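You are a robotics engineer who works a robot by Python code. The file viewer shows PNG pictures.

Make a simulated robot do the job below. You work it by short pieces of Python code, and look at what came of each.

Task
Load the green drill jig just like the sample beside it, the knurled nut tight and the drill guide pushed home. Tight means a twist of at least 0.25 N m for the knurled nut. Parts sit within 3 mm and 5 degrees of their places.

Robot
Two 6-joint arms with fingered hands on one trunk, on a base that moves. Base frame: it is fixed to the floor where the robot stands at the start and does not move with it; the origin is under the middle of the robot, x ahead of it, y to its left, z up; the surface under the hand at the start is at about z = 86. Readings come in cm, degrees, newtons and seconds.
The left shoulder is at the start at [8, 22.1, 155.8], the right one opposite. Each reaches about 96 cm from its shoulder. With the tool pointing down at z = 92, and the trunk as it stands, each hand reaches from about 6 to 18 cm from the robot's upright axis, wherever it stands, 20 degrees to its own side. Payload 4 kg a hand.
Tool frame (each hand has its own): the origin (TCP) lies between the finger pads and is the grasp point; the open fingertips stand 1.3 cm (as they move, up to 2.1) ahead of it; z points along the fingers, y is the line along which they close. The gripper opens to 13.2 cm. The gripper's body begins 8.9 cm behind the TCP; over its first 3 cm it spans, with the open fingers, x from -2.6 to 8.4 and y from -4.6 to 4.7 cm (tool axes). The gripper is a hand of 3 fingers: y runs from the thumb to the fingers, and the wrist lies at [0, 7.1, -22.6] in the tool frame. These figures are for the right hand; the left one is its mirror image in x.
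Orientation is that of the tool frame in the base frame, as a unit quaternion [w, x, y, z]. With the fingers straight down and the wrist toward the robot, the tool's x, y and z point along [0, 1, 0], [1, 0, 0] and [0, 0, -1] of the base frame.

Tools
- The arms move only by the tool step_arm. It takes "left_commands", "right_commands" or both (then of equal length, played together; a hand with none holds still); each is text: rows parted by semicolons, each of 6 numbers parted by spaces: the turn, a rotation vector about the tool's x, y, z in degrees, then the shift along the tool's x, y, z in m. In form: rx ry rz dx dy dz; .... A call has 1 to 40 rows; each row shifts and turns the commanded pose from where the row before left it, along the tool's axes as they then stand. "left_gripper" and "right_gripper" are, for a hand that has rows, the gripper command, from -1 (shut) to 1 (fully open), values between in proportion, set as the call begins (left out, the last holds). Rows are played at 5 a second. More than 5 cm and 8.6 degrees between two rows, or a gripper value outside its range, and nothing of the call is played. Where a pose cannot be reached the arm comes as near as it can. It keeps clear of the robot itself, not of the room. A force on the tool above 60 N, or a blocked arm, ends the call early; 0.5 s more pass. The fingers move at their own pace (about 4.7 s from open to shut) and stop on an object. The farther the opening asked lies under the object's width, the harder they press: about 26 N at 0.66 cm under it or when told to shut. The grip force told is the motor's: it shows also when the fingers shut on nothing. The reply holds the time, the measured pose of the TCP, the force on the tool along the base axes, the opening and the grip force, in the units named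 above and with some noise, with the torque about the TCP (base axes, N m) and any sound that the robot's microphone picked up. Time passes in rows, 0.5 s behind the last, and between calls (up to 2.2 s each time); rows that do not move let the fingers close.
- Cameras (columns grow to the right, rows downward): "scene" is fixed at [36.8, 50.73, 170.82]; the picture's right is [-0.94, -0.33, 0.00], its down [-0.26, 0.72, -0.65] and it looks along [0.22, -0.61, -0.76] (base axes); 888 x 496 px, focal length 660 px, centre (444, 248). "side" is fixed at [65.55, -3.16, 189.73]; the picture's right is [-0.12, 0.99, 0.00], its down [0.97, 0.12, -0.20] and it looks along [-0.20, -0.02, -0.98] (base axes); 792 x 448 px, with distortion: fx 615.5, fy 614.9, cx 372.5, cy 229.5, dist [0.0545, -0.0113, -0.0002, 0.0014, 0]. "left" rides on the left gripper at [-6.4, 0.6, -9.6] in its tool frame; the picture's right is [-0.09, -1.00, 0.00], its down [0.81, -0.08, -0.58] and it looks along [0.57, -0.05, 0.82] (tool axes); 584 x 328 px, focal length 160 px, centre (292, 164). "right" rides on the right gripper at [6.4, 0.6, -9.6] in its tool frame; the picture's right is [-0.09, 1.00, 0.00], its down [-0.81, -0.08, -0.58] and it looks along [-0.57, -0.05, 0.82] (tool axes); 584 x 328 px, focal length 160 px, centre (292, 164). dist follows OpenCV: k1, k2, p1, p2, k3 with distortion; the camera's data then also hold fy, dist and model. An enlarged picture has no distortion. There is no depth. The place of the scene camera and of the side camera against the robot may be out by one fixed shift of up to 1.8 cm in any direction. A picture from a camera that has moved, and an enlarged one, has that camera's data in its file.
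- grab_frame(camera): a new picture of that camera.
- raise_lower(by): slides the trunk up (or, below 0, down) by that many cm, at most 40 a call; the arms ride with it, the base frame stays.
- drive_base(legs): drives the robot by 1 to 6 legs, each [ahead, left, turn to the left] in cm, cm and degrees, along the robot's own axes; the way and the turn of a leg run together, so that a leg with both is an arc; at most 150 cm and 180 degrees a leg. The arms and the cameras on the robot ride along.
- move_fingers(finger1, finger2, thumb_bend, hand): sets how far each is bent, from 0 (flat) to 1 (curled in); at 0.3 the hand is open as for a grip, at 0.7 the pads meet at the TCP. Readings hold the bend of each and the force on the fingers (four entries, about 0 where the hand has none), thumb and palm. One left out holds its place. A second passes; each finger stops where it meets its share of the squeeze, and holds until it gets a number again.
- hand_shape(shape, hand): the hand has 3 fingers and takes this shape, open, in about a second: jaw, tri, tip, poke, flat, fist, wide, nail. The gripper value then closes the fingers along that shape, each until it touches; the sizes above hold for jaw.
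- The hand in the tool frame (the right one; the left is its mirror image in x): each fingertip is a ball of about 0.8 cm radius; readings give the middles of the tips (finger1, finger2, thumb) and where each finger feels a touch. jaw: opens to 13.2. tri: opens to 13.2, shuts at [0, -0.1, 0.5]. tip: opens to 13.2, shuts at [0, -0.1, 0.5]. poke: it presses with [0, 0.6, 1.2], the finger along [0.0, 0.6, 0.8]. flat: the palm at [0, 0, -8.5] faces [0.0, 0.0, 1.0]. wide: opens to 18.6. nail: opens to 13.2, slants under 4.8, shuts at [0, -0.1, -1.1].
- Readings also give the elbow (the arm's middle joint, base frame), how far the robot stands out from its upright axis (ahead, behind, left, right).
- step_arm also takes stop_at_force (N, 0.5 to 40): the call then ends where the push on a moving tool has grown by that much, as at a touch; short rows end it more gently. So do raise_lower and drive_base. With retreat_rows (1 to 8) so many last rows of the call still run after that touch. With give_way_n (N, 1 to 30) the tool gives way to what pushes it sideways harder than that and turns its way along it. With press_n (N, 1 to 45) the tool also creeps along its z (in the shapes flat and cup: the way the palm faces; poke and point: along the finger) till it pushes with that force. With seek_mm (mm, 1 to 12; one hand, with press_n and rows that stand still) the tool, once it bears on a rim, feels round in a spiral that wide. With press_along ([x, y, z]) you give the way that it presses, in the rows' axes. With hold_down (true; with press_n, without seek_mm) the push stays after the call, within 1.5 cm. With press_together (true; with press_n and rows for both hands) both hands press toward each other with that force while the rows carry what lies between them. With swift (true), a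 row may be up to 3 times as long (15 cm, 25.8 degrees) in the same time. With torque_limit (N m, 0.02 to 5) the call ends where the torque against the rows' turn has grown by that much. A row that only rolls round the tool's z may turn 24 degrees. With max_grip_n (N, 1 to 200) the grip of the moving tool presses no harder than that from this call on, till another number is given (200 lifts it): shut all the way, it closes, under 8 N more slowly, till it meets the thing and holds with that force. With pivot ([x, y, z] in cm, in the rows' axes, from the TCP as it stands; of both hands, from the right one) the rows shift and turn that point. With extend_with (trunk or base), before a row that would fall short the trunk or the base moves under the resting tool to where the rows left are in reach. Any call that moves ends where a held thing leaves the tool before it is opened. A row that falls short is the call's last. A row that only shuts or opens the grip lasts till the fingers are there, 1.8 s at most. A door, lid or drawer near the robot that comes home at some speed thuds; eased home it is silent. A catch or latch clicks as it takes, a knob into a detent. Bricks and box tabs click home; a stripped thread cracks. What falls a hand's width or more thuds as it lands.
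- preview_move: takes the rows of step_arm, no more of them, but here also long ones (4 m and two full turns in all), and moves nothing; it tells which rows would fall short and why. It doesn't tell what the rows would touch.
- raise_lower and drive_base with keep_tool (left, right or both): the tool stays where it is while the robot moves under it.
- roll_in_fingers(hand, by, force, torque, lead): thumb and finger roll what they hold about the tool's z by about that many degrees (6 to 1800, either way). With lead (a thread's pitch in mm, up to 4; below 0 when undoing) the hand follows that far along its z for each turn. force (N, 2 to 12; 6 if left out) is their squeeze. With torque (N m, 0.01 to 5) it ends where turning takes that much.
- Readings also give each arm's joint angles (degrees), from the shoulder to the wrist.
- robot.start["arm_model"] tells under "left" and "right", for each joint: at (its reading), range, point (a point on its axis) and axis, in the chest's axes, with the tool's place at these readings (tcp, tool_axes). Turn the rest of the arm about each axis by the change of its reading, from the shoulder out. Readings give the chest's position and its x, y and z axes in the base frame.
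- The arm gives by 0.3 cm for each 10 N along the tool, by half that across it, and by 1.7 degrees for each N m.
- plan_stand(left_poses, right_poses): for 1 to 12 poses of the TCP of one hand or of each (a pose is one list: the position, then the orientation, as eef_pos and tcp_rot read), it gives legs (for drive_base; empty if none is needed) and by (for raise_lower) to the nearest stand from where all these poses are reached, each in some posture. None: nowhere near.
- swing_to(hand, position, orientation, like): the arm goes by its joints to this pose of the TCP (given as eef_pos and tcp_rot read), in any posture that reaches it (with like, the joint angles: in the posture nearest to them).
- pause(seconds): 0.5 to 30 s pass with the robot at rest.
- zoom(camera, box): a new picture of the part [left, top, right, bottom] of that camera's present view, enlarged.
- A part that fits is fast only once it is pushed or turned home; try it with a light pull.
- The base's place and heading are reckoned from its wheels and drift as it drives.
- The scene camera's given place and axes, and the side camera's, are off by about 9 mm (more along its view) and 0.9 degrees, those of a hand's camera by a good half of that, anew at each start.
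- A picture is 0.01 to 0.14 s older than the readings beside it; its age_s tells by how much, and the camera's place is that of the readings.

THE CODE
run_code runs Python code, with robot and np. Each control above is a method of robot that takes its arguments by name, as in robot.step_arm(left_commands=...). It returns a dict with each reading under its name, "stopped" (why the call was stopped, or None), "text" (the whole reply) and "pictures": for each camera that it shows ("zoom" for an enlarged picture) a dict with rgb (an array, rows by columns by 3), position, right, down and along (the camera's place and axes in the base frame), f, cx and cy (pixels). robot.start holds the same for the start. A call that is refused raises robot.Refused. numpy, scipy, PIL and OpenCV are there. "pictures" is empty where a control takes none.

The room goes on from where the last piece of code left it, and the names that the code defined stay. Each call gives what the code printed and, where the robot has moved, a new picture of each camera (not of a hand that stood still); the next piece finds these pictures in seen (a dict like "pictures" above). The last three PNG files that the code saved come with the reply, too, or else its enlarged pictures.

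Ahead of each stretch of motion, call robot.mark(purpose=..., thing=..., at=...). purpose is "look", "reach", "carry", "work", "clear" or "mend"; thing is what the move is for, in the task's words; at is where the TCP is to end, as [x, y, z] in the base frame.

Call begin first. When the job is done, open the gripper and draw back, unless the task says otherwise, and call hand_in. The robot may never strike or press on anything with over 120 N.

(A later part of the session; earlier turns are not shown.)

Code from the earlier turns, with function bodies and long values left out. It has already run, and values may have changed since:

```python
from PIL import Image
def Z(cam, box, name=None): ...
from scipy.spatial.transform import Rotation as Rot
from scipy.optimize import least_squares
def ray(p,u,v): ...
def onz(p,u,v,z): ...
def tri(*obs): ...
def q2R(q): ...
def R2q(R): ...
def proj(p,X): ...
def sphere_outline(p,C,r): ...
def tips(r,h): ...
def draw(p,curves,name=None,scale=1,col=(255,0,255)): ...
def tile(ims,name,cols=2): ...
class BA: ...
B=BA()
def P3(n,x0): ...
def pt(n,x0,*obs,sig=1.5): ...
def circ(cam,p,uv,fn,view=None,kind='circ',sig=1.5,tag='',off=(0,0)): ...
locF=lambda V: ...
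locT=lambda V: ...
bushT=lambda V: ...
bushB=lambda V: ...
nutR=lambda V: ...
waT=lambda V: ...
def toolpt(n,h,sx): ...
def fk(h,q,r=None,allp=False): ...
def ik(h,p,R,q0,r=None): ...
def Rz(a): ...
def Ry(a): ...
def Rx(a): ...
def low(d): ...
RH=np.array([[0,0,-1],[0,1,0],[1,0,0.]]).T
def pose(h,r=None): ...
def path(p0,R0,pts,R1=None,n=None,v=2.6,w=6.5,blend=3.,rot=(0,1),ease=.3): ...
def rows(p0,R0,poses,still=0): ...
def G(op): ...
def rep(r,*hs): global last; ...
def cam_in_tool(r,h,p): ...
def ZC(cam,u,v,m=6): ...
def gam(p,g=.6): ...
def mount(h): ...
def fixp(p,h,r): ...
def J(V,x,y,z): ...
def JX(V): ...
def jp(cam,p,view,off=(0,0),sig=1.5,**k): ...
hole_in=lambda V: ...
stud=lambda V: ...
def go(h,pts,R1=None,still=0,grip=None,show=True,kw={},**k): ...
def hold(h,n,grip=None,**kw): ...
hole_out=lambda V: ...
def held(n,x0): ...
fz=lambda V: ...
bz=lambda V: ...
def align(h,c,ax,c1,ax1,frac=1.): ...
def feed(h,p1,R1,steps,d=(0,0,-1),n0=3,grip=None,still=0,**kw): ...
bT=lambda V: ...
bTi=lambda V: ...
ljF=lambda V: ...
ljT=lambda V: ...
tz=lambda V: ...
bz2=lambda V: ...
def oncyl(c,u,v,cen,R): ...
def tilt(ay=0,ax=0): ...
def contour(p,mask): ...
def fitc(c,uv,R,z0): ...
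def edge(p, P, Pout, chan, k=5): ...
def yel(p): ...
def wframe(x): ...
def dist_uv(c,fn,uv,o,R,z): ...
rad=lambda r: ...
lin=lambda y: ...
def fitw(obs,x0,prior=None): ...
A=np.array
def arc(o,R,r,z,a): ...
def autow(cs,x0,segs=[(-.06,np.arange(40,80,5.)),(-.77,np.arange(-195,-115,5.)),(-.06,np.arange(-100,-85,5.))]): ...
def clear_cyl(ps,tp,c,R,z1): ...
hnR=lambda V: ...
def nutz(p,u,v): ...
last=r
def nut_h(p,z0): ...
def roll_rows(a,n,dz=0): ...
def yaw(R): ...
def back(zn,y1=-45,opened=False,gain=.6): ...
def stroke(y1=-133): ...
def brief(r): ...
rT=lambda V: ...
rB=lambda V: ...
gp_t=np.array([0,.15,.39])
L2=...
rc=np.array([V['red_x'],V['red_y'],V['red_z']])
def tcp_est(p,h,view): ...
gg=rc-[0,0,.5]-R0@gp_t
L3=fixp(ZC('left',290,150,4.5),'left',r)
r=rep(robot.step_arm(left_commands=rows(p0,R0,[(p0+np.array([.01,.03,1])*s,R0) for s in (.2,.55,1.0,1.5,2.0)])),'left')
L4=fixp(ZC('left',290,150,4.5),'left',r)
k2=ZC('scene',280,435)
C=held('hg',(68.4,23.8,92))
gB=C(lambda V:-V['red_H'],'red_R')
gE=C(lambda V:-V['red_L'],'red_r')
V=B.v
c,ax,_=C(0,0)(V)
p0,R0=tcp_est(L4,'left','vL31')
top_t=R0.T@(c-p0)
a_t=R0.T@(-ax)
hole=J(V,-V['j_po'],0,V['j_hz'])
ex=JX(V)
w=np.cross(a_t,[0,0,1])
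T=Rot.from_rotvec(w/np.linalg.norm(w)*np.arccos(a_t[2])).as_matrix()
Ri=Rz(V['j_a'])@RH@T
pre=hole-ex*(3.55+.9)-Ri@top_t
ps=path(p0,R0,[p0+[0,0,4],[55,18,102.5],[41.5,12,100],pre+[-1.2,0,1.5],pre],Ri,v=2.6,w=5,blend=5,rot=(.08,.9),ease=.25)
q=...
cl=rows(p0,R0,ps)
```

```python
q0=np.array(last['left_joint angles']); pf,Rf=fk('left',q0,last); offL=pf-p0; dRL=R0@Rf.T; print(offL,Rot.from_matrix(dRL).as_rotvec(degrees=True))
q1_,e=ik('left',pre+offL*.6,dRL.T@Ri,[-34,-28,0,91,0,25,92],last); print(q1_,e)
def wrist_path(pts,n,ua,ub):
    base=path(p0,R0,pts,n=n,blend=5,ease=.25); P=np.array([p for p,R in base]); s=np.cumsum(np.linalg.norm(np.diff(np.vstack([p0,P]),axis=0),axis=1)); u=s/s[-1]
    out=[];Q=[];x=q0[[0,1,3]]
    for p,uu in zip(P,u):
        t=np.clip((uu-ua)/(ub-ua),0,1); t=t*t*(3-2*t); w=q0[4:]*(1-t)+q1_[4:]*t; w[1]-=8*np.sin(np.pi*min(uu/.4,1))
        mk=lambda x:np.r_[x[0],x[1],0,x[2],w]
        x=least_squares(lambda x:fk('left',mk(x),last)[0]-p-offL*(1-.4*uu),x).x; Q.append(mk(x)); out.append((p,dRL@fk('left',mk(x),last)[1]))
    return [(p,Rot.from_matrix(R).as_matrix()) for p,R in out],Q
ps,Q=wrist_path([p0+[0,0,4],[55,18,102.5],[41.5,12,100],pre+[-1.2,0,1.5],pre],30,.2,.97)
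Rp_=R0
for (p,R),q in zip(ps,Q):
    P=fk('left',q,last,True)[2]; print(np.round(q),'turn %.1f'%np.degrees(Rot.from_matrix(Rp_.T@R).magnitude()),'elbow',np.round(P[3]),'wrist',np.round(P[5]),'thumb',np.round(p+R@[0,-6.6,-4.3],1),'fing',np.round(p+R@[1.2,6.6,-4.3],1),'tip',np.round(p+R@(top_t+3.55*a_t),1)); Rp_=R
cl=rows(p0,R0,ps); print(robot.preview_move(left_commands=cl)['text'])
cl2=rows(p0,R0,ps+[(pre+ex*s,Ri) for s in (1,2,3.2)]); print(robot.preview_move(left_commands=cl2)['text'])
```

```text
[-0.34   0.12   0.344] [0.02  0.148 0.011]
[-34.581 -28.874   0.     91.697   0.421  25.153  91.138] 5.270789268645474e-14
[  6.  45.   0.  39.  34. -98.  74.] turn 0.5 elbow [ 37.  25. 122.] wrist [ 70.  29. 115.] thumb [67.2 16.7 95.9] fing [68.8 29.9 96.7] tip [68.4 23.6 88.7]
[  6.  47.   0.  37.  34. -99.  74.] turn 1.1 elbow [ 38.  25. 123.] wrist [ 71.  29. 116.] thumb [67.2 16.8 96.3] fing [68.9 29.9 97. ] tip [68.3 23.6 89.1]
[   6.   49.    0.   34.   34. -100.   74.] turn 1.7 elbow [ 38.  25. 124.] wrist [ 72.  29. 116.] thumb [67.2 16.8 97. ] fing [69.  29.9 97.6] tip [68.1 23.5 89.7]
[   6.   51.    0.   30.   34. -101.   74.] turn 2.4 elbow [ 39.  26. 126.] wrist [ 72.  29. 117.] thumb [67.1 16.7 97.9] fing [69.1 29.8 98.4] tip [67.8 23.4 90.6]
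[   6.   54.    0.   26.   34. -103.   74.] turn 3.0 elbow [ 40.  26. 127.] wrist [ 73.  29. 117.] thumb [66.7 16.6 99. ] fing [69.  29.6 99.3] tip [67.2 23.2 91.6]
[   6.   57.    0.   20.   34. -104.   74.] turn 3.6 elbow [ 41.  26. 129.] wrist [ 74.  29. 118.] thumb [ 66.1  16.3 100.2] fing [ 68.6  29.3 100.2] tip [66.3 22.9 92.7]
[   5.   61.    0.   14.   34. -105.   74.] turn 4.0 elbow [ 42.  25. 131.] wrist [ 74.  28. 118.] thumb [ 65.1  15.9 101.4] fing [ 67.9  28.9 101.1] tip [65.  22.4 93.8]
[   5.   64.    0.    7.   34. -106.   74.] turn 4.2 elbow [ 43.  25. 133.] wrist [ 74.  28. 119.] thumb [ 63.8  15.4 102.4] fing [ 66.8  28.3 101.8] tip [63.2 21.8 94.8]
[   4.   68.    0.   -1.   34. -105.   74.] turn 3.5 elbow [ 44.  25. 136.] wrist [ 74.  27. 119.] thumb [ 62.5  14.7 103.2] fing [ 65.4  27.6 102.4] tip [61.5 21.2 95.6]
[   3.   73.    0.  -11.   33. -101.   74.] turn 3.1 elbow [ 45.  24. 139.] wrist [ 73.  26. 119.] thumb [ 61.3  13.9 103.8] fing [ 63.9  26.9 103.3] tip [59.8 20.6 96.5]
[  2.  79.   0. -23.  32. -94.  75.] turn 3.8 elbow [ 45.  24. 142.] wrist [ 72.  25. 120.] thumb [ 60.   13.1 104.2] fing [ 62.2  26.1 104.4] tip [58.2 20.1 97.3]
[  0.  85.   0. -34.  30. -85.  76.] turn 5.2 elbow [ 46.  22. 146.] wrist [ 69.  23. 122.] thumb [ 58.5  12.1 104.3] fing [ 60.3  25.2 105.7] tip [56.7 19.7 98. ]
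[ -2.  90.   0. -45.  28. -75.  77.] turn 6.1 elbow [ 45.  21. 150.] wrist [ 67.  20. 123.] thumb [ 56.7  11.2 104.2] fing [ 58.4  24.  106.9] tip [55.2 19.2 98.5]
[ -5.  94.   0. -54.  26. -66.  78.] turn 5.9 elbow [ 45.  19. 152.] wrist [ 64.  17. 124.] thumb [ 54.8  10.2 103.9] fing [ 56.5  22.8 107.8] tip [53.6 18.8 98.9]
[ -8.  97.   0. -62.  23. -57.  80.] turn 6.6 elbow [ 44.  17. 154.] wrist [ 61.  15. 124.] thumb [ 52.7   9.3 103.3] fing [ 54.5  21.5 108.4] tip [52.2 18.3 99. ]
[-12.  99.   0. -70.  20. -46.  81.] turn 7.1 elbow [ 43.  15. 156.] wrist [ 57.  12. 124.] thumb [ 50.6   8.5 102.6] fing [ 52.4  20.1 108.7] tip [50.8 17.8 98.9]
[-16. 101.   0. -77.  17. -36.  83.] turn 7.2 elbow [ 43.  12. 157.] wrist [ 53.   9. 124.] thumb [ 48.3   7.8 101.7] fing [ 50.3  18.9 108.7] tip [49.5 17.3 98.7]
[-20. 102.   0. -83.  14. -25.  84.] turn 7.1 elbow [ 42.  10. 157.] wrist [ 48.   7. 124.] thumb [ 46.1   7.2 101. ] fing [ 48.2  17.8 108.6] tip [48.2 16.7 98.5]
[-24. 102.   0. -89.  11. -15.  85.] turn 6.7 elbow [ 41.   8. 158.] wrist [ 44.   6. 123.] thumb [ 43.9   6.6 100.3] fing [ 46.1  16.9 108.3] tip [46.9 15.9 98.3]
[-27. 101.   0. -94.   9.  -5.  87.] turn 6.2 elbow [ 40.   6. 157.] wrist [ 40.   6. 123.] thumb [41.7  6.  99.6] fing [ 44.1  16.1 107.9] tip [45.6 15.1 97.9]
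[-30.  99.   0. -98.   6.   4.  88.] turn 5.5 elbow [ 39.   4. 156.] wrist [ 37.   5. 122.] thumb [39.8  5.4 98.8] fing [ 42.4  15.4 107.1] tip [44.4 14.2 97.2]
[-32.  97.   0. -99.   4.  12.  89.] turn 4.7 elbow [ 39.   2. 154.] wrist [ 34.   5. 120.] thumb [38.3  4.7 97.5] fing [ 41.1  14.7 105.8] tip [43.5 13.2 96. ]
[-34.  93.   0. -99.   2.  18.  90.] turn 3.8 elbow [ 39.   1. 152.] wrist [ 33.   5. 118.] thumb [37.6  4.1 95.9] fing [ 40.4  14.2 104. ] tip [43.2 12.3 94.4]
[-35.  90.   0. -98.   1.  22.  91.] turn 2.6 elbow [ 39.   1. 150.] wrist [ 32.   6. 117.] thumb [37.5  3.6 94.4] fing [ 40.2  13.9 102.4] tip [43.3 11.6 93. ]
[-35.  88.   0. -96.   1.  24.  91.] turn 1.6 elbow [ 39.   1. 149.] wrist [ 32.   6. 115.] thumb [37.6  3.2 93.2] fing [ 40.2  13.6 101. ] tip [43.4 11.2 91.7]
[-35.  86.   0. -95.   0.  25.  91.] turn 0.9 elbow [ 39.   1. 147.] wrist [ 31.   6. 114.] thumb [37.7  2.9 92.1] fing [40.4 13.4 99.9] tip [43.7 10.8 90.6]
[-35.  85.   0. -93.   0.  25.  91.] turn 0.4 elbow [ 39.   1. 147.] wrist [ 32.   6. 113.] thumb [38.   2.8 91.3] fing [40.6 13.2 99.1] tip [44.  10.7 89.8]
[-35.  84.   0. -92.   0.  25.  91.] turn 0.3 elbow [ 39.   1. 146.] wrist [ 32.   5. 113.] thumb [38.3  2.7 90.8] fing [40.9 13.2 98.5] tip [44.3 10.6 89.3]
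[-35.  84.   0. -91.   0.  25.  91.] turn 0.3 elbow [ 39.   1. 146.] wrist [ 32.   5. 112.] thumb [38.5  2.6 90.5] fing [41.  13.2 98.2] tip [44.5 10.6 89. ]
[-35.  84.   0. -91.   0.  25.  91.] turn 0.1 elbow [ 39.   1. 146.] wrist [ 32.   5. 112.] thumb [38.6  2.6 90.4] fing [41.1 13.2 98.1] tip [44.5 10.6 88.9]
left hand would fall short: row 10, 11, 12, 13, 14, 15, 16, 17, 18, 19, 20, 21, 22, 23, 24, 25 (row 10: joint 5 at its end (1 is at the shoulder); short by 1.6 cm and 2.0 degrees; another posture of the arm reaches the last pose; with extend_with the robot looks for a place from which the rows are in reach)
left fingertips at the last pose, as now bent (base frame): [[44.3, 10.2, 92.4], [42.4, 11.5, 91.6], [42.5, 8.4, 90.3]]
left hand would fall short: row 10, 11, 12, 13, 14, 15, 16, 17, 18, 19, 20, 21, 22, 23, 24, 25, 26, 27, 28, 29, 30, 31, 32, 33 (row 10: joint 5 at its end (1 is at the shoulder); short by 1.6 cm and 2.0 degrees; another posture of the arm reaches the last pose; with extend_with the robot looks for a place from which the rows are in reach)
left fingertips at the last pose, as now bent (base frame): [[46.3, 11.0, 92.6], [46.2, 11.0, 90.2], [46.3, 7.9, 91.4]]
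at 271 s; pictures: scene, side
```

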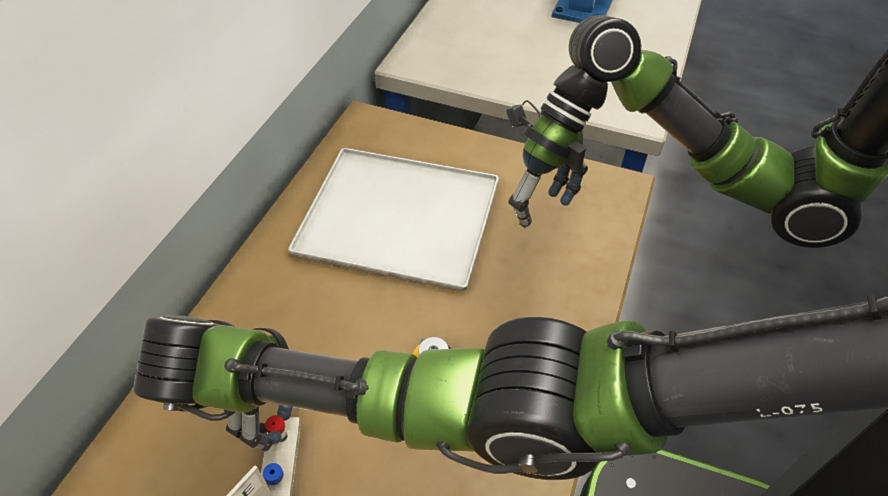

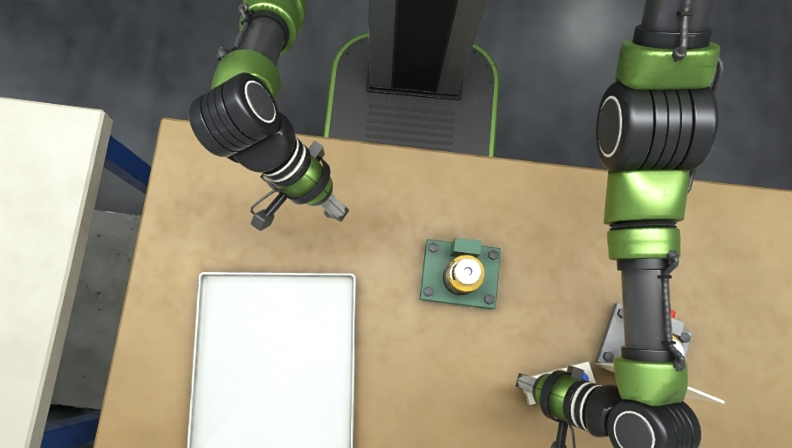

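```python
from scipy.interpolate import CubicSpline
via=np.array([q0,[5.5,36,0,61,34,-104,78],[-1,7,0,108,27,-88,84],[-22,-28,0,120,9,-16,89],q1_])
cs_=CubicSpline([0,.18,.46,.78,1],via,bc_type='natural')
U=np.linspace(0,1,400); F=[fk('left',cs_(u),last) for u in U]
dc=[0]+[max(np.linalg.norm(b[0]-a[0])/2.6,np.degrees(Rot.from_matrix(a[1].T@b[1]).magnitude())/5.5,np.abs(cs_(u1)-cs_(u0)).max()/9) for a,b,u0,u1 in zip(F[:-1],F[1:],U[:-1],U[1:])]
s=np.cumsum(dc); n=int(np.ceil(s[-1]/.75)); t=(np.arange(n)+.5)/n; vel=np.minimum(1,np.minimum(t,1-t)/.25); uu=np.interp(np.cumsum(vel)/vel.sum()*s[-1],s,U)
ps=[];Rp_=R0
for u in uu:
    q=cs_(u); p,R,P=fk('left',q,last,True); p=p-offL*(1-.4*u); R=Rot.from_matrix(dRL@R).as_matrix(); ps.append((p,R))
    print(np.round(q),'turn %.1f'%np.degrees(Rot.from_matrix(Rp_.T@R).magnitude()),'wrist',np.round(P[5]),'thumb',np.round(p+R@[0,-6.6,-4.3],1),'fing',np.round(p+R@[1.2,6.6,-4.3],1),'tip',np.round(p+R@(top_t+3.55*a_t),1)); Rp_=R
cl=rows(p0,R0,ps); print(n,robot.preview_move(left_commands=cl)['text'])
cl2=rows(p0,R0,ps+[(pre+ex*s,Ri) for s in (1,2,3.2)]); print(robot.preview_move(left_commands=cl2)['text'])
```

```text
[  6.  45.   0.  40.  34. -98.  74.] turn 0.1 wrist [ 70.  29. 115.] thumb [67.1 16.7 95.9] fing [68.7 29.9 96.7] tip [68.4 23.6 88.7]
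[  6.  44.   0.  42.  34. -99.  74.] turn 0.3 wrist [ 70.  29. 115.] thumb [67.1 16.7 96.1] fing [68.7 29.8 97. ] tip [68.4 23.6 89. ]
[   6.   43.    0.   45.   34. -100.   75.] turn 0.5 wrist [ 70.  29. 116.] thumb [66.9 16.6 96.6] fing [68.5 29.7 97.4] tip [68.3 23.5 89.4]
[   6.   41.    0.   49.   34. -102.   76.] turn 0.8 wrist [ 69.  29. 117.] thumb [66.7 16.5 97.2] fing [68.3 29.6 98.1] tip [68.2 23.4 90.1]
[   6.   39.    0.   54.   34. -103.   77.] turn 1.3 wrist [ 69.  28. 117.] thumb [66.3 16.4 97.8] fing [67.9 29.5 98.9] tip [67.9 23.3 90.8]
[   6.   36.    0.   60.   34. -104.   78.] turn 2.1 wrist [ 67.  28. 118.] thumb [65.7 16.2 98.5] fing [67.3 29.3 99.7] tip [67.6 23.2 91.6]
[   5.   33.    0.   67.   34. -104.   79.] turn 3.1 wrist [ 66.  27. 119.] thumb [65.  15.9 99.1] fing [ 66.5  29.  100.6] tip [67.2 23.1 92.4]
[   5.   29.    0.   76.   33. -104.   80.] turn 4.2 wrist [ 63.  27. 120.] thumb [64.1 15.4 99.7] fing [ 65.2  28.5 101.6] tip [66.6 22.8 93.3]
[   4.   24.    0.   85.   32. -102.   81.] turn 5.0 wrist [ 60.  26. 121.] thumb [ 62.9  14.8 100.2] fing [ 63.6  27.9 102.4] tip [65.8 22.3 94.2]
[  3.  19.   0.  93.  31. -99.  82.] turn 5.4 wrist [ 57.  24. 121.] thumb [ 61.6  14.  100.7] fing [ 61.7  27.1 103.1] tip [64.8 21.7 95.1]
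[  1.  14.   0. 100.  29. -95.  83.] turn 5.4 wrist [ 53.  23. 121.] thumb [ 60.3  13.2 101.1] fing [ 59.8  26.2 103.6] tip [63.8 21.  95.9]
[ -0.   9.   0. 106.  28. -90.  84.] turn 5.4 wrist [ 50.  22. 121.] thumb [ 59.1  12.3 101.5] fing [ 58.   25.3 104. ] tip [62.7 20.3 96.6]
[ -2.   4.   0. 111.  26. -85.  84.] turn 5.4 wrist [ 47.  21. 120.] thumb [ 57.9  11.5 101.8] fing [ 56.1  24.4 104.2] tip [61.7 19.5 97.2]
[ -4.  -0.   0. 115.  24. -78.  85.] turn 5.4 wrist [ 44.  20. 119.] thumb [ 56.8  10.7 102.1] fing [ 54.4  23.6 104.3] tip [60.7 18.9 97.8]
[ -6.  -5.   0. 118.  22. -71.  86.] turn 5.4 wrist [ 41.  19. 118.] thumb [ 55.6  10.  102.4] fing [ 52.7  22.8 104.3] tip [59.7 18.3 98.5]
[ -8.  -9.   0. 121.  20. -63.  86.] turn 5.4 wrist [ 38.  18. 117.] thumb [ 54.4   9.4 102.8] fing [ 51.   22.1 104.3] tip [58.6 17.8 99.2]
[-11. -14.   0. 122.  18. -55.  87.] turn 5.4 wrist [ 36.  17. 116.] thumb [ 53.2   8.9 103.1] fing [ 49.4  21.5 104.3] tip [57.5 17.3 99.9]
[-13. -18.   0. 123.  16. -46.  87.] turn 5.3 wrist [ 33.  16. 115.] thumb [ 51.9   8.4 103.4] fing [ 47.9  20.9 104.2] tip [ 56.4  16.9 100.6]
[-16. -21.   0. 124.  14. -37.  88.] turn 5.0 wrist [ 31.  16. 113.] thumb [ 50.6   7.9 103.6] fing [ 46.4  20.4 104. ] tip [ 55.3  16.4 101.1]
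[-18. -24.   0. 123.  12. -29.  88.] turn 4.8 wrist [ 29.  15. 112.] thumb [ 49.3   7.4 103.6] fing [ 45.1  20.  103.5] tip [ 54.1  15.9 101.4]
[-21. -27.   0. 121.  10. -20.  89.] turn 4.5 wrist [ 27.  15. 110.] thumb [ 47.9   6.8 103.1] fing [ 43.8  19.4 102.8] tip [ 53.   15.3 101.4]
[-23. -29.   0. 118.   8. -11.  89.] turn 4.2 wrist [ 26.  14. 107.] thumb [ 46.5   6.1 102.2] fing [ 42.7  18.8 101.5] tip [ 51.9  14.5 100.8]
[-26. -30.   0. 114.   6.  -2.  90.] turn 3.9 wrist [ 24.  14. 104.] thumb [ 45.1   5.3 100.5] fing [41.7 18.  99.6] tip [50.7 13.5 99.4]
[-28. -30.   0. 109.   4.   5.  90.] turn 3.2 wrist [ 23.  14. 101.] thumb [43.7  4.4 98.4] fing [40.7 17.3 97.3] tip [49.6 12.4 97.6]
[-30. -30.   0. 104.   3.  11.  90.] turn 2.4 wrist [22. 14. 99.] thumb [42.5  3.8 96.5] fing [40.  16.7 95.4] tip [48.7 11.6 95.9]
[-32. -30.   0. 100.   2.  16.  91.] turn 1.9 wrist [21. 14. 97.] thumb [41.5  3.3 94.9] fing [39.3 16.3 93.8] tip [47.9 11.  94.5]
[-33. -30.   0.  97.   2.  19.  91.] turn 1.5 wrist [21. 14. 95.] thumb [40.7  2.9 93.6] fing [38.8 16.  92.5] tip [47.2 10.5 93.3]
[-34. -29.   0.  95.   1.  22.  91.] turn 1.2 wrist [20. 14. 94.] thumb [40.   2.7 92.6] fing [38.3 15.8 91.5] tip [46.7 10.1 92.4]
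[-34. -29.   0.  93.   1.  24.  91.] turn 0.8 wrist [20. 14. 93.] thumb [39.5  2.5 92. ] fing [38.  15.6 90.8] tip [46.3  9.8 91.8]
[-34. -29.   0.  92.   0.  25.  91.] turn 0.5 wrist [19. 14. 93.] thumb [39.1  2.4 91.6] fing [37.8 15.5 90.4] tip [46.   9.7 91.4]
[-35. -29.   0.  92.   0.  25.  91.] turn 0.2 wrist [19. 14. 92.] thumb [39.   2.4 91.4] fing [37.7 15.5 90.3] tip [45.9  9.6 91.3]
31 every row is in reach
left fingertips at the last pose, as now bent (base frame): [[43.1, 11.1, 92.6], [43.0, 11.1, 90.2], [43.1, 8.0, 91.4]]
every row is in reach
left fingertips at the last pose, as now bent (base frame): [[46.3, 11.0, 92.6], [46.2, 11.0, 90.2], [46.3, 7.9, 91.4]]
at 271 s; pictures: scene, side
```

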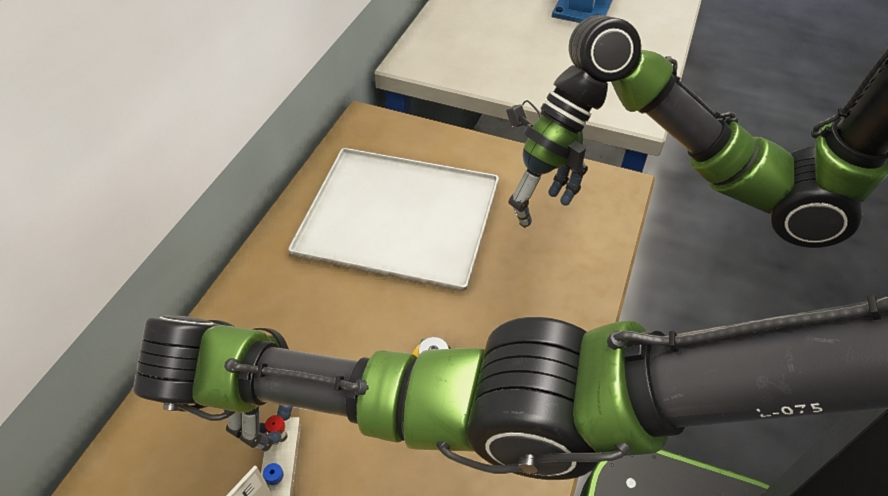

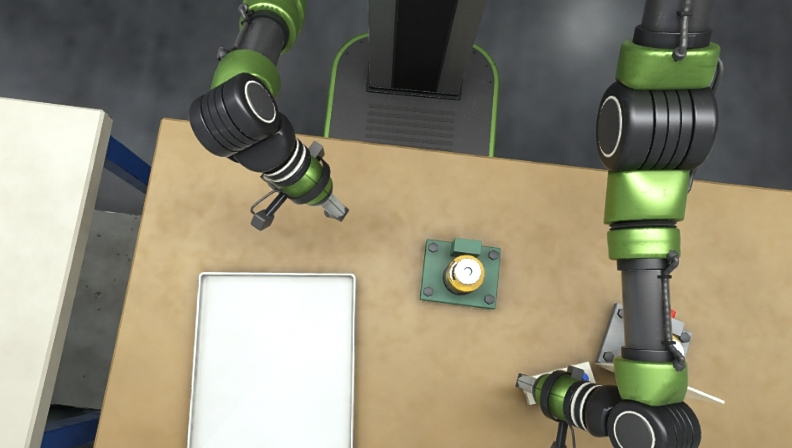

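```python
pre=hole-ex*(3.5+1.15)-Ri@top_t
q1_,e=ik('left',pre+offL*.6,dRL.T@Ri,[-34,-28,0,91,0,25,92],last)
via=np.array([q0,[5.5,36,0,61,34,-104,78],[0,3,0,111,27,-87,84],[-21,-36,0,121,9,-17,89],q1_])
cs_=CubicSpline([0,.18,.46,.78,1],via,bc_type='natural')
U=np.linspace(0,1,400); F=[fk('left',cs_(u),last) for u in U]
dc=[0]+[max(np.linalg.norm(b[0]-a[0])/2.6,np.degrees(Rot.from_matrix(a[1].T@b[1]).magnitude())/5.5,np.abs(cs_(u1)-cs_(u0)).max()/9) for a,b,u0,u1 in zip(F[:-1],F[1:],U[:-1],U[1:])]
s=np.cumsum(dc); n=int(np.ceil(s[-1]/.75)); t=(np.arange(n)+.5)/n; vel=np.minimum(1,np.minimum(t,1-t)/.25); uu=np.interp(np.cumsum(vel)/vel.sum()*s[-1],s,U)
def at(u):
    p,R=fk('left',cs_(u),last); return p-offL*(1-.4*u),Rot.from_matrix(dRL@R).as_matrix()
ps=[at(u) for u in uu]
def dbox(X,lo,hi): return np.linalg.norm(np.maximum(0,np.maximum(np.array(lo)-X,X-np.array(hi))))
obst=dict(post=([46.7,7.4,86],[49.1,11.8,93.35]),stack=([49.4,6.6,86],[55.2,12.4,96.6]),plate=([46.4,3,86],[57,16,88.4]),table=([29.5,-45,80],[95,80,86.35]),sign=([63.5,32.1,86],[67.5,44,103]),sample=([53,33,86],[66,47,96.6]),blue=([65.2,27.6,86],[67.8,30.1,90.1]))
body=dict(tip=(top_t+3.1*a_t,.8),thumb=([0,-6.6,-4.3],1.5),f1=([-1.2,6.6,-4.3],1.5),f2=([1.2,6.6,-4.3],1.5),t2=([1.2,1.6,.5],1),box=([3.4,.3,-11.5],1.2),palm=([0,0,-12],3.6),ball=([0,4.5,-19.5],3.7),wrist=([0,7.1,-22.6],6.5),cam=([-7,.6,-10],2))
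D={}
for u in U[::3]:
    p,R=at(u)
    for b,(X,rr) in body.items():
        for o,(lo,hi) in obst.items(): D[b,o]=min(D.get((b,o),99),dbox(p+R@np.array(X),lo,hi)-rr)
print({k:round(v,2) for k,v in D.items() if v<3}); print(np.round([p+R@(top_t+3.5*a_t) for p,R in ps[-14:]],1))
cl=rows(p0,R0,ps); pv=robot.preview_move(left_commands=rows(p0,R0,ps+[(pre+ex*s,Ri) for s in (1,2,3.4)]))['text']; print(n,pv)
if pv.startswith('every row') and min(D.values())>.6:
    robot.mark(purpose='carry',thing='red drill guide',at=list(map(float,pre)))
    r=rep(robot.step_arm(left_commands=cl),'left'); r32=r; print(pre)
    L5=fixp(ZC('left',290,140,3.5),'left',r); S5=ZC('side',467,238); C5=ZC('scene',482,392); R5=fixp(ZC('right',150,185,5),'right',r)
    tile([draw(L5,[],scale=2),draw(R5,[],scale=2)],'a.png',1); draw(S5,[],'b.png',scale=2); draw(C5,[],'c.png',scale=2)
```

```text
{('tip', 'post'): np.float64(0.5), ('tip', 'plate'): np.float64(2.27), ('tip', 'table'): np.float64(1.9), ('thumb', 'stack'): np.float64(1.63), ('f1', 'sign'): np.float64(2.2), ('f2', 'table'): np.float64(2.4), ('f2', 'sign'): np.float64(1.04), ('f2', 'sample'): np.float64(2.65), ('t2', 'post'): np.float64(2.93), ('t2', 'plate'): np.float64(2.99), ('t2', 'table'): np.float64(2.67), ('t2', 'blue'): np.float64(1.69), ('box', 'table'): np.float64(0.82), ('palm', 'table'): np.float64(1.84)}
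[[52.2 19.4 96.2]
 [50.5 19.3 96.3]
 [49.1 19.1 96.4]
 [47.9 18.8 96.4]
 [46.9 18.3 96.3]
 [46.2 17.5 95.9]
 [45.9 16.3 95.2]
 [45.8 14.9 94.3]
 [45.8 13.5 93.4]
 [45.8 12.1 92.6]
 [45.8 11.1 92. ]
 [45.7 10.3 91.6]
 [45.7  9.8 91.3]
 [45.7  9.6 91.3]]
29 every row is in reach
left fingertips at the last pose, as now bent (base frame): [[46.3, 11.0, 92.6], [46.2, 11.0, 90.2], [46.3, 7.9, 91.4]]
at 271 s; pictures: scene, side
```

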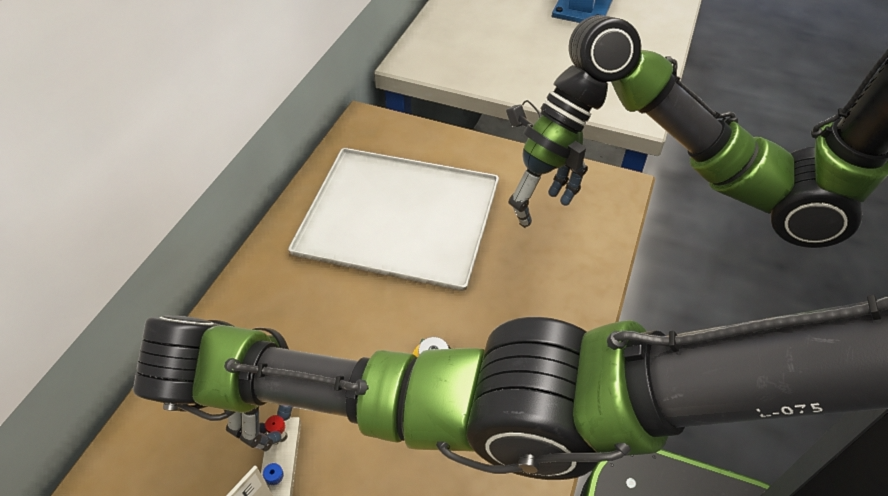

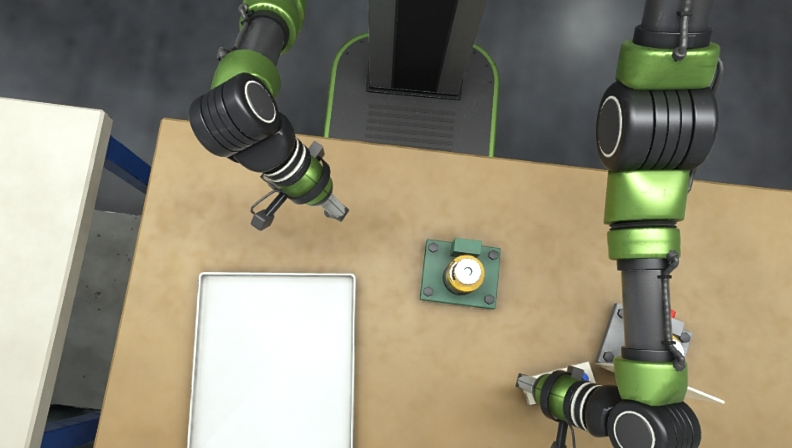

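```python
pre=hole-ex*(3.5+1.45)-Ri@top_t
q1_,e=ik('left',pre+offL*.6,dRL.T@Ri,[-34,-28,0,91,0,25,92],last)
via=np.array([q0,[4.8,36,0,62,34,-104,78],[-.5,4,0,113,27,-87,84],[-21,-36,0,122,9,-17,89],q1_])
cs_=CubicSpline([0,.18,.46,.78,1],via,bc_type='natural'); F=[fk('left',cs_(u),last) for u in U]
dc=[0]+[max(np.linalg.norm(b[0]-a[0])/2.6,np.degrees(Rot.from_matrix(a[1].T@b[1]).magnitude())/5.5,np.abs(cs_(u1)-cs_(u0)).max()/9) for a,b,u0,u1 in zip(F[:-1],F[1:],U[:-1],U[1:])]
s=np.cumsum(dc); n=int(np.ceil(s[-1]/.75)); t=(np.arange(n)+.5)/n; vel=np.minimum(1,np.minimum(t,1-t)/.25); uu=np.interp(np.cumsum(vel)/vel.sum()*s[-1],s,U)
ps=[at(u) for u in uu]; D={}
for u in U[::3]:
    p,R=at(u)
    for b,(X,rr) in body.items():
        for o,(lo,hi) in obst.items(): D[b,o]=min(D.get((b,o),99),dbox(p+R@np.array(X),lo,hi)-rr)
print({k:round(float(v),2) for k,v in D.items() if v<3})
cl=rows(p0,R0,ps); pv=robot.preview_move(left_commands=rows(p0,R0,ps+[(pre+ex*s,Ri) for s in (1,2,3.7)]))['text']; print(n,pv)
if pv.startswith('every row') and min(D.values())>.6:
    robot.mark(purpose='carry',thing='red drill guide',at=list(map(float,pre)))
    r=rep(robot.step_arm(left_commands=cl),'left'); r32=r; print(pre)
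    L5=fixp(ZC('left',290,140,3.5),'left',r); S5=ZC('side',467,238); C5=ZC('scene',482,392); R5=fixp(ZC('right',150,185,5),'right',r)
    tile([draw(L5,[],scale=2),draw(R5,[],scale=2)],'a.png',1); draw(S5,[],'b.png',scale=2); draw(C5,[],'c.png',scale=2)
```

```text
{('tip', 'post'): 0.71, ('tip', 'plate'): 2.39, ('tip', 'table'): 1.9, ('f1', 'sign'): 2.99, ('f2', 'table'): 2.4, ('f2', 'sign'): 1.04, ('f2', 'sample'): 2.65, ('t2', 'table'): 2.67, ('t2', 'blue'): 1.69, ('box', 'table'): 0.82, ('palm', 'table'): 1.84}
29 every row is in reach
left fingertips at the last pose, as now bent (base frame): [[46.3, 11.0, 92.6], [46.2, 11.0, 90.2], [46.3, 7.9, 91.4]]
t 278.1 stopped None chest [0.11, 0.07, 146.18] base [-0.24, 0.12, -0.1]
   left_touch [[-0.78, 1.16, 0.38], [0.75, 1.06, 0.36], [-0.13, -1.03, 0.45]]
   left joints allow a turn about the tool's z of [10.0, -140.0]
  left [42.14  9.38 91.59] yaw 95.42 z [ 0.994  0.095 -0.052] F [-0.2, -1.0, -0.8] M [0.05, 0.01, 0.03] open 1.78 grip 18.6 [8.9, 8.3, 0.0, 0.0, 16.3, 0.0] 
    tips [[-1.33, 1.46, 0.38], [1.27, 1.48, 0.37], [0.03, -1.56, 0.18]] q [-35.2, -29.7, 0.0, 92.7, 1.6, 24.5, 90.3]
[42.164  9.363 91.237]
at 278 s; pictures: scene, left, side, a.png, b.png, c.png
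```

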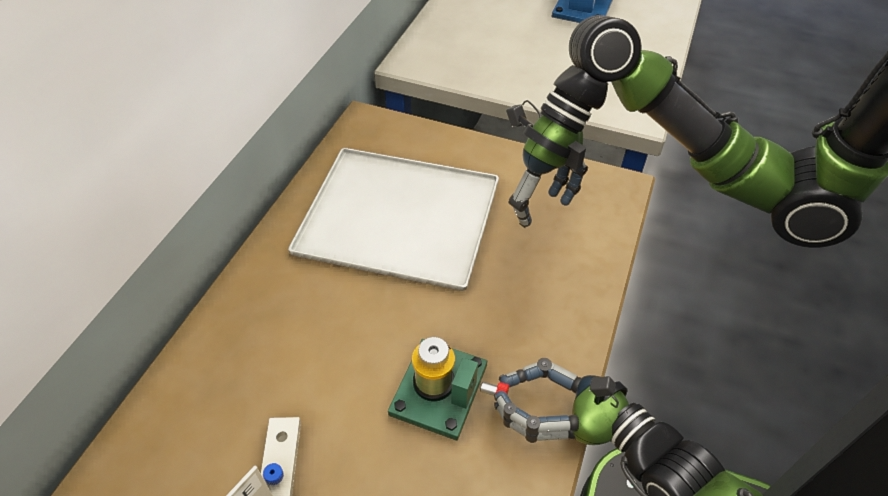

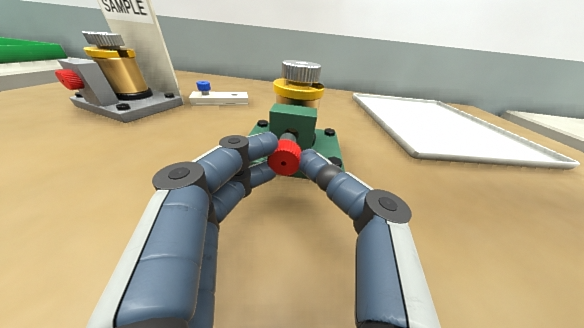

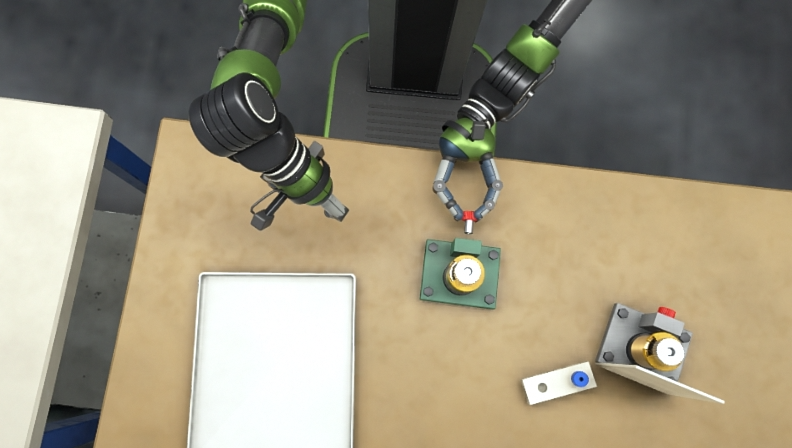

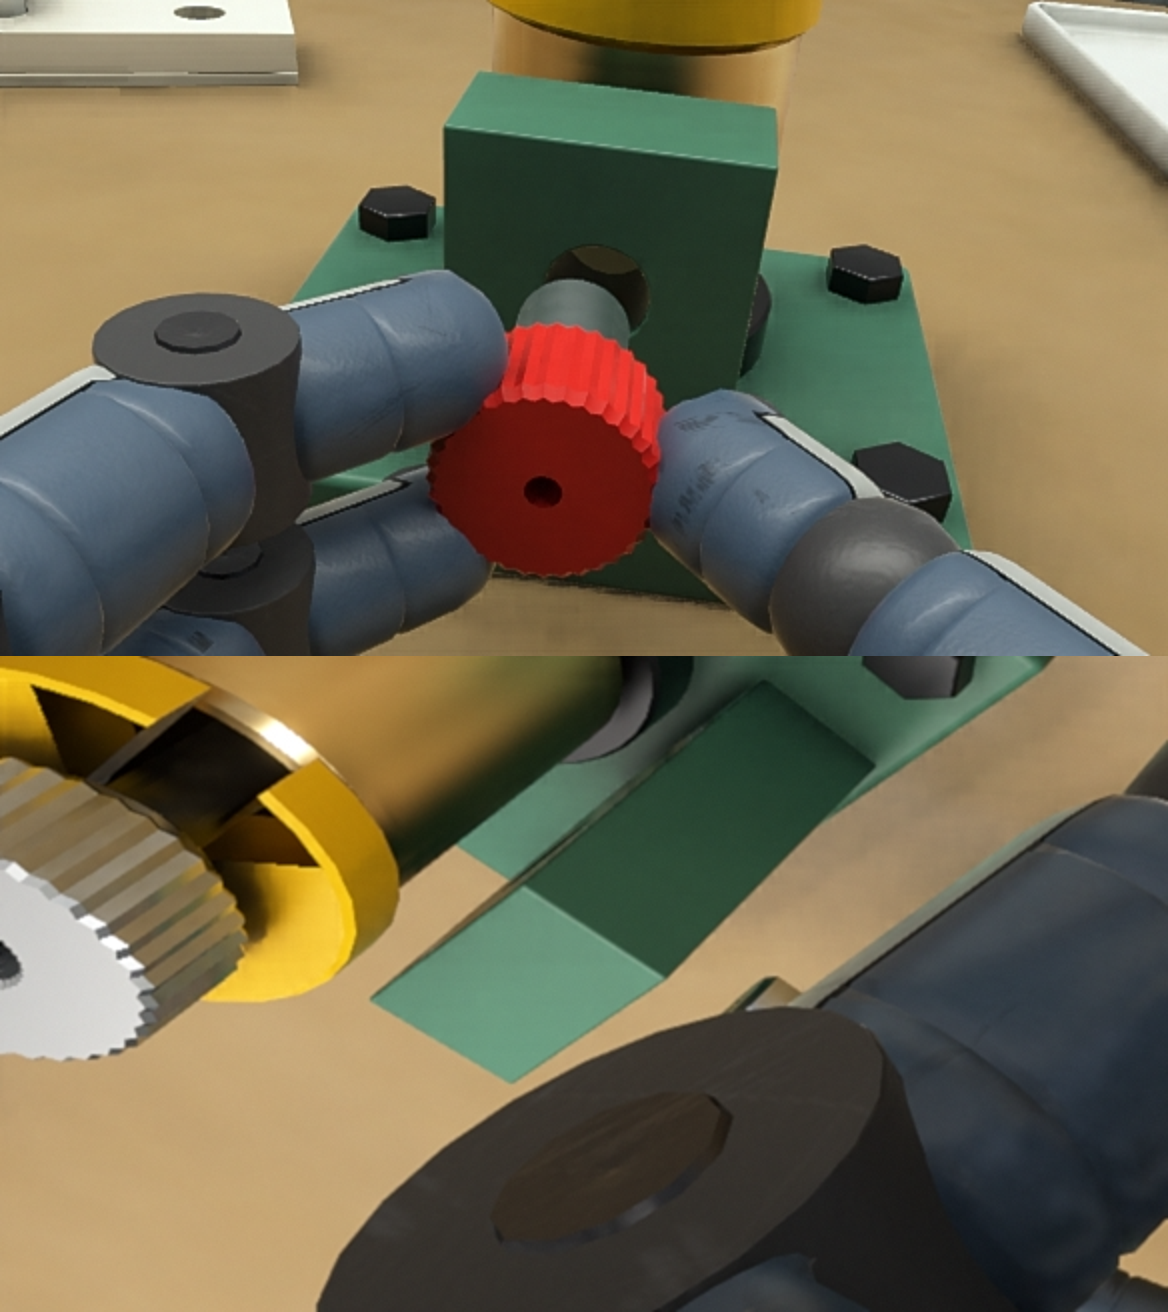

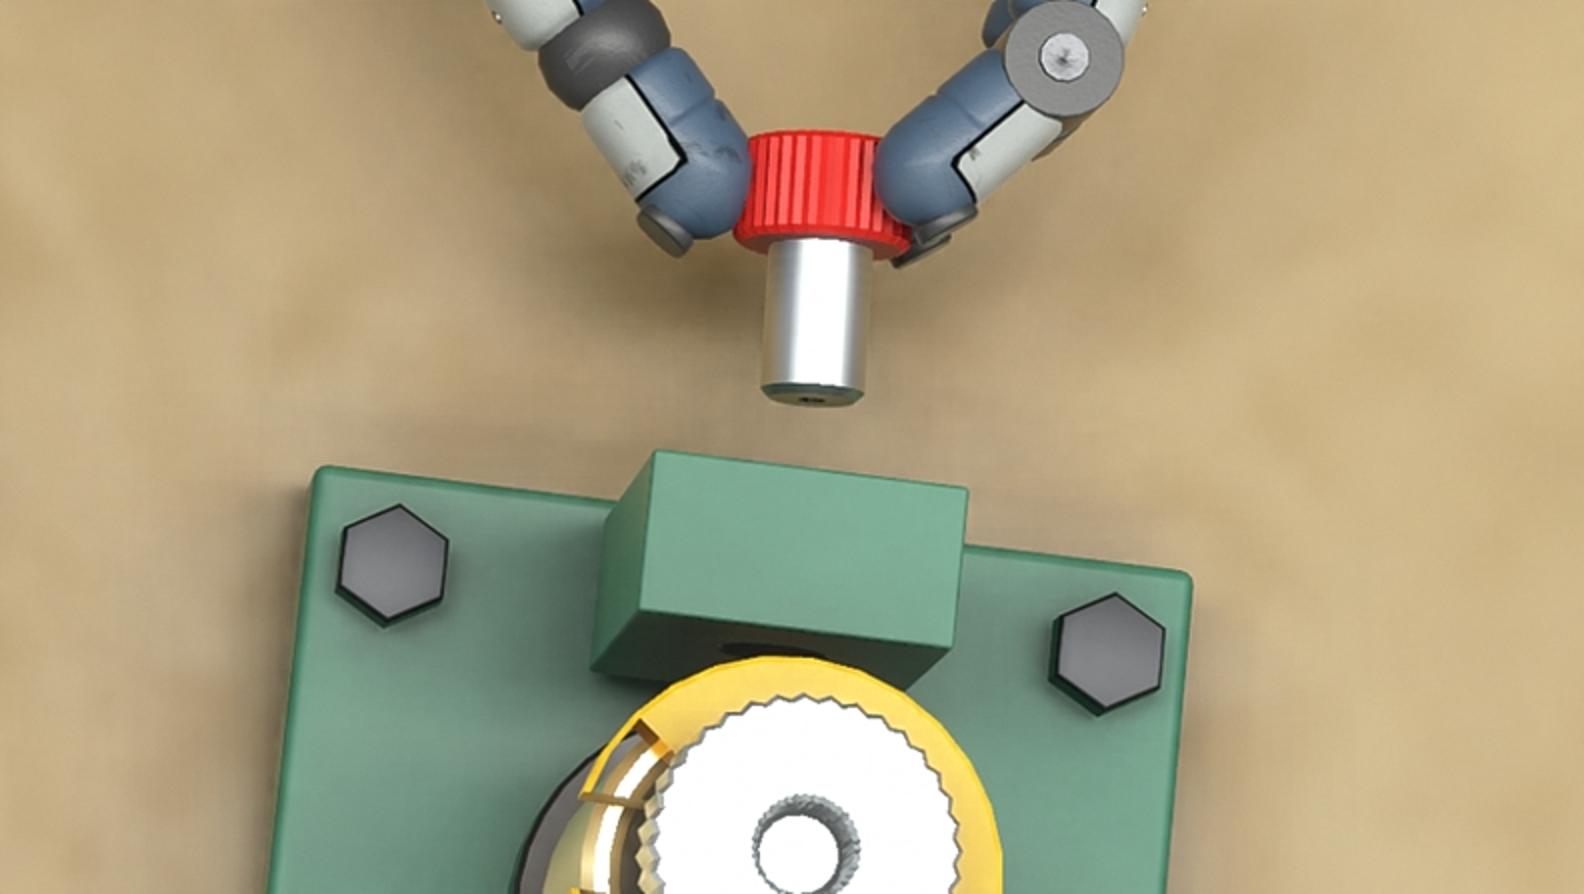

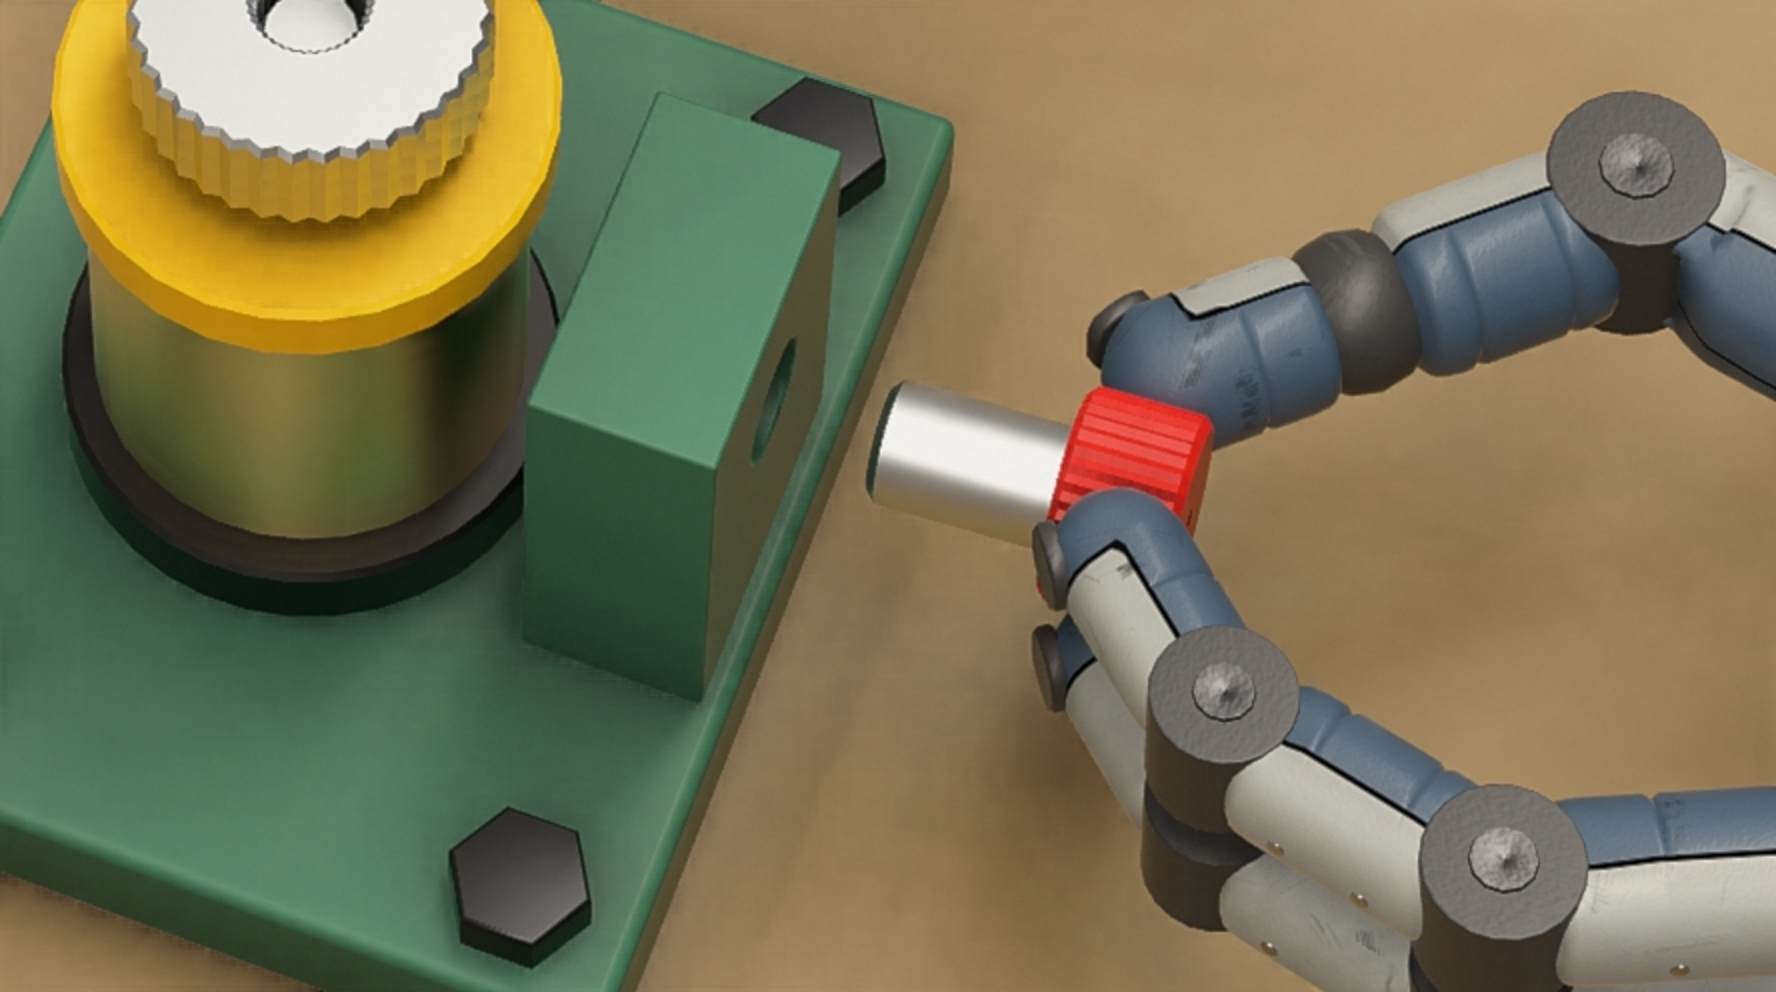

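```python
# the fit at the rack rested on one view only: drop it, keep the better one here
B.obs=[o for o in B.obs if o[7] not in ('hg','gT','gB','gE','gS')]
B.prior['red_L']=(3.4,.3)
def heldx(n,x0):
    P3(n,x0); B.var(n+'_a',0,8); B.var(n+'_b',0,8)
    def ax(V):
        a=np.array([1,np.tan(np.radians(V[n+'_a'])),np.tan(np.radians(V[n+'_b']))]); return a/np.linalg.norm(a)
    return lambda d,r:(lambda V:(np.array([V[n+'_x'],V[n+'_y'],V[n+'_z']])+ax(V)*(d(V) if callable(d) else d),ax(V),V[r] if isinstance(r,str) else r))
C=heldx('g5',(41.9,9.7,91.5)); gT=C(.1,'red_R'); gB=C(lambda V:V['red_H'],'red_R'); gE=C(lambda V:V['red_L'],'red_r')
jp('left',L5,'vL32',sig=1,til=(478/2,72/2),tir=(776/2,109/2),tor=(778/2,167/2),tol=(443/2,126/2),b2=(398/2,199/2),b3=(865/2,259/2))
circ('left',L5,A([(595,244),(650,293),(546,280),(635,260),(560,257),(632,333)])/2,hole_out,'vL32','circn',sig=1,tag='ho')
circ('scene',C5,A([(792,338),(755,465),(764,398),(784,405)])/2,hole_out,None,'circn',sig=1,tag='ho')
pt('g5',(41.9,9.7,91.5),('left',L5,543/2,492/2,'vL32'),sig=1)
circ('left',L5,A([(426,472),(555,577),(541,386)])/2,gT,'vL32','circn',sig=1,tag='g5T')
circ('left',L5,A([(560,323),(618,341)])/2,gB,'vL32','circn',sig=1,tag='g5B')
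circ('left',L5,A([(574,279),(535,292),(613,295)])/2,gE,'vL32','circn',sig=1,tag='g5E')
circ('left',L5,A([(517,324),(631,338)])/2,gE,'vL32','cyln',sig=1,tag='g5S')
circ('side',S5,A([(767,255),(761,385),(873,260),(866,388)])/2,gE,None,'cyln',sig=.8,tag='g5S')
circ('side',S5,A([(813,383)])/2,gE,None,'circn',sig=1,tag='g5E'); circ('side',S5,A([(820,226)])/2,gB,None,'circn',sig=1,tag='g5B')
circ('scene',C5,A([(908,381),(1068,426),(876,503),(1028,546)])/2,gE,None,'cyln',sig=.8,tag='g5S')
circ('scene',C5,A([(1105,386),(1208,416)])/2,gB,None,'cyln',sig=1,tag='g5H')
B.solve(); V=B.v
def shank_edges(c,cen,ax,r,s0,s1,k=3):
    out=[]
    for sg in (1,-1):
        P=np.array([cen+ax*s for s in np.linspace(s0,s1,8)]); w=np.cross(P.mean(0)-c['position'],ax); w*=sg/np.linalg.norm(w)
        out.append(edge(c,P+w*r,P+w*(r+.1),c['rgb'].astype(np.float32),k))
    return np.vstack(out)
cen,ax,_=C(0,0)(V)
for cam,p in (('side',S5),('scene',C5)):
    circ(cam,p,shank_edges(B.corr(p,cam),cen,ax,V['red_r'],1.8,3.25),gE,None,'cyln',sig=1,tag='g5auto')
B.solve(); B.show('vL32','g5','red','j_'); V=B.v
cen,ax,_=C(0,0)(V); hole=J(V,-V['j_po'],0,V['j_hz']); ex=JX(V); tipc=cen+ax*(V['red_L']+.1); print('tip',tipc,'axis',ax,'hole',hole,ex)
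p0,R0=tcp_est(L5,'left','vL32'); top_t=R0.T@(cen-p0); a_t=R0.T@ax; print(p0,top_t,a_t)
```

```text
cost 253.9
  big circ right locF [ 0.43  0.84 -0.83 -0.01 -4.05  1.52]
  big circ right waT [-0.96 -0.15 -1.38  1.75  3.08  2.75]
cost 268.2
  big circ right locF [ 0.44  0.84 -0.83 -0.01 -4.04  1.52]
  big circ right waT [-0.96 -0.15 -1.38  1.74  3.08  2.75]
  big cyln side g5auto [ 0.17  0.22 -0.03  0.35  0.34 -2.71  0.33 -0.07  0.26  0.69  0.2   0.47 -2.37 -0.49 -0.18 -0.15]
vL32_t0=-0.04±0.02  vL32_r0=-0.01±0.07  vL32_t1=-0.01±0.03  vL32_r1=-0.06±0.07  vL32_t2=0.01±0.04  vL32_r2=-0.01±0.07
g5_x=41.99±0.04  g5_y=9.71±0.02  g5_z=91.54±0.04  g5_a=1.16±0.26  g5_b=-1.15±0.54
red_x=68.45±0.02  red_y=23.63±0.02  red_z=89.96±0.05  red_R=1.19±0.01  red_H=1.32±0.02  red_r=0.70±0.00  red_L=3.23±0.04
j_x=52.29±0.02  j_y=9.46±0.02  j_a=-1.43±0.07  j_z=87.73±0.04  j_top=95.76±0.04  j_pi=3.34±0.01  j_po=5.50±0.02  j_pw=2.08±0.01  j_pz=93.25±0.03  j_hz=91.18±0.03  j_hr=0.73±0.02  j_r=0.55±0.02  j_bx1=3.01±0.02  j_bx2=-4.41±0.03  j_by=5.00±0.01  j_bz=88.24±0.04  j_th=94.00±4.99  j_hR=0.74±0.01
tip [45.321  9.78  91.468] axis [ 1.    0.02 -0.02] hole [46.796  9.597 91.184] [ 1.    -0.025  0.   ]
[42.148  9.43  91.581] [ 0.054  0.296 -0.127] [-0.033 -0.076  0.997]
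at 278 s; pictures: none, as the robot has not moved
```

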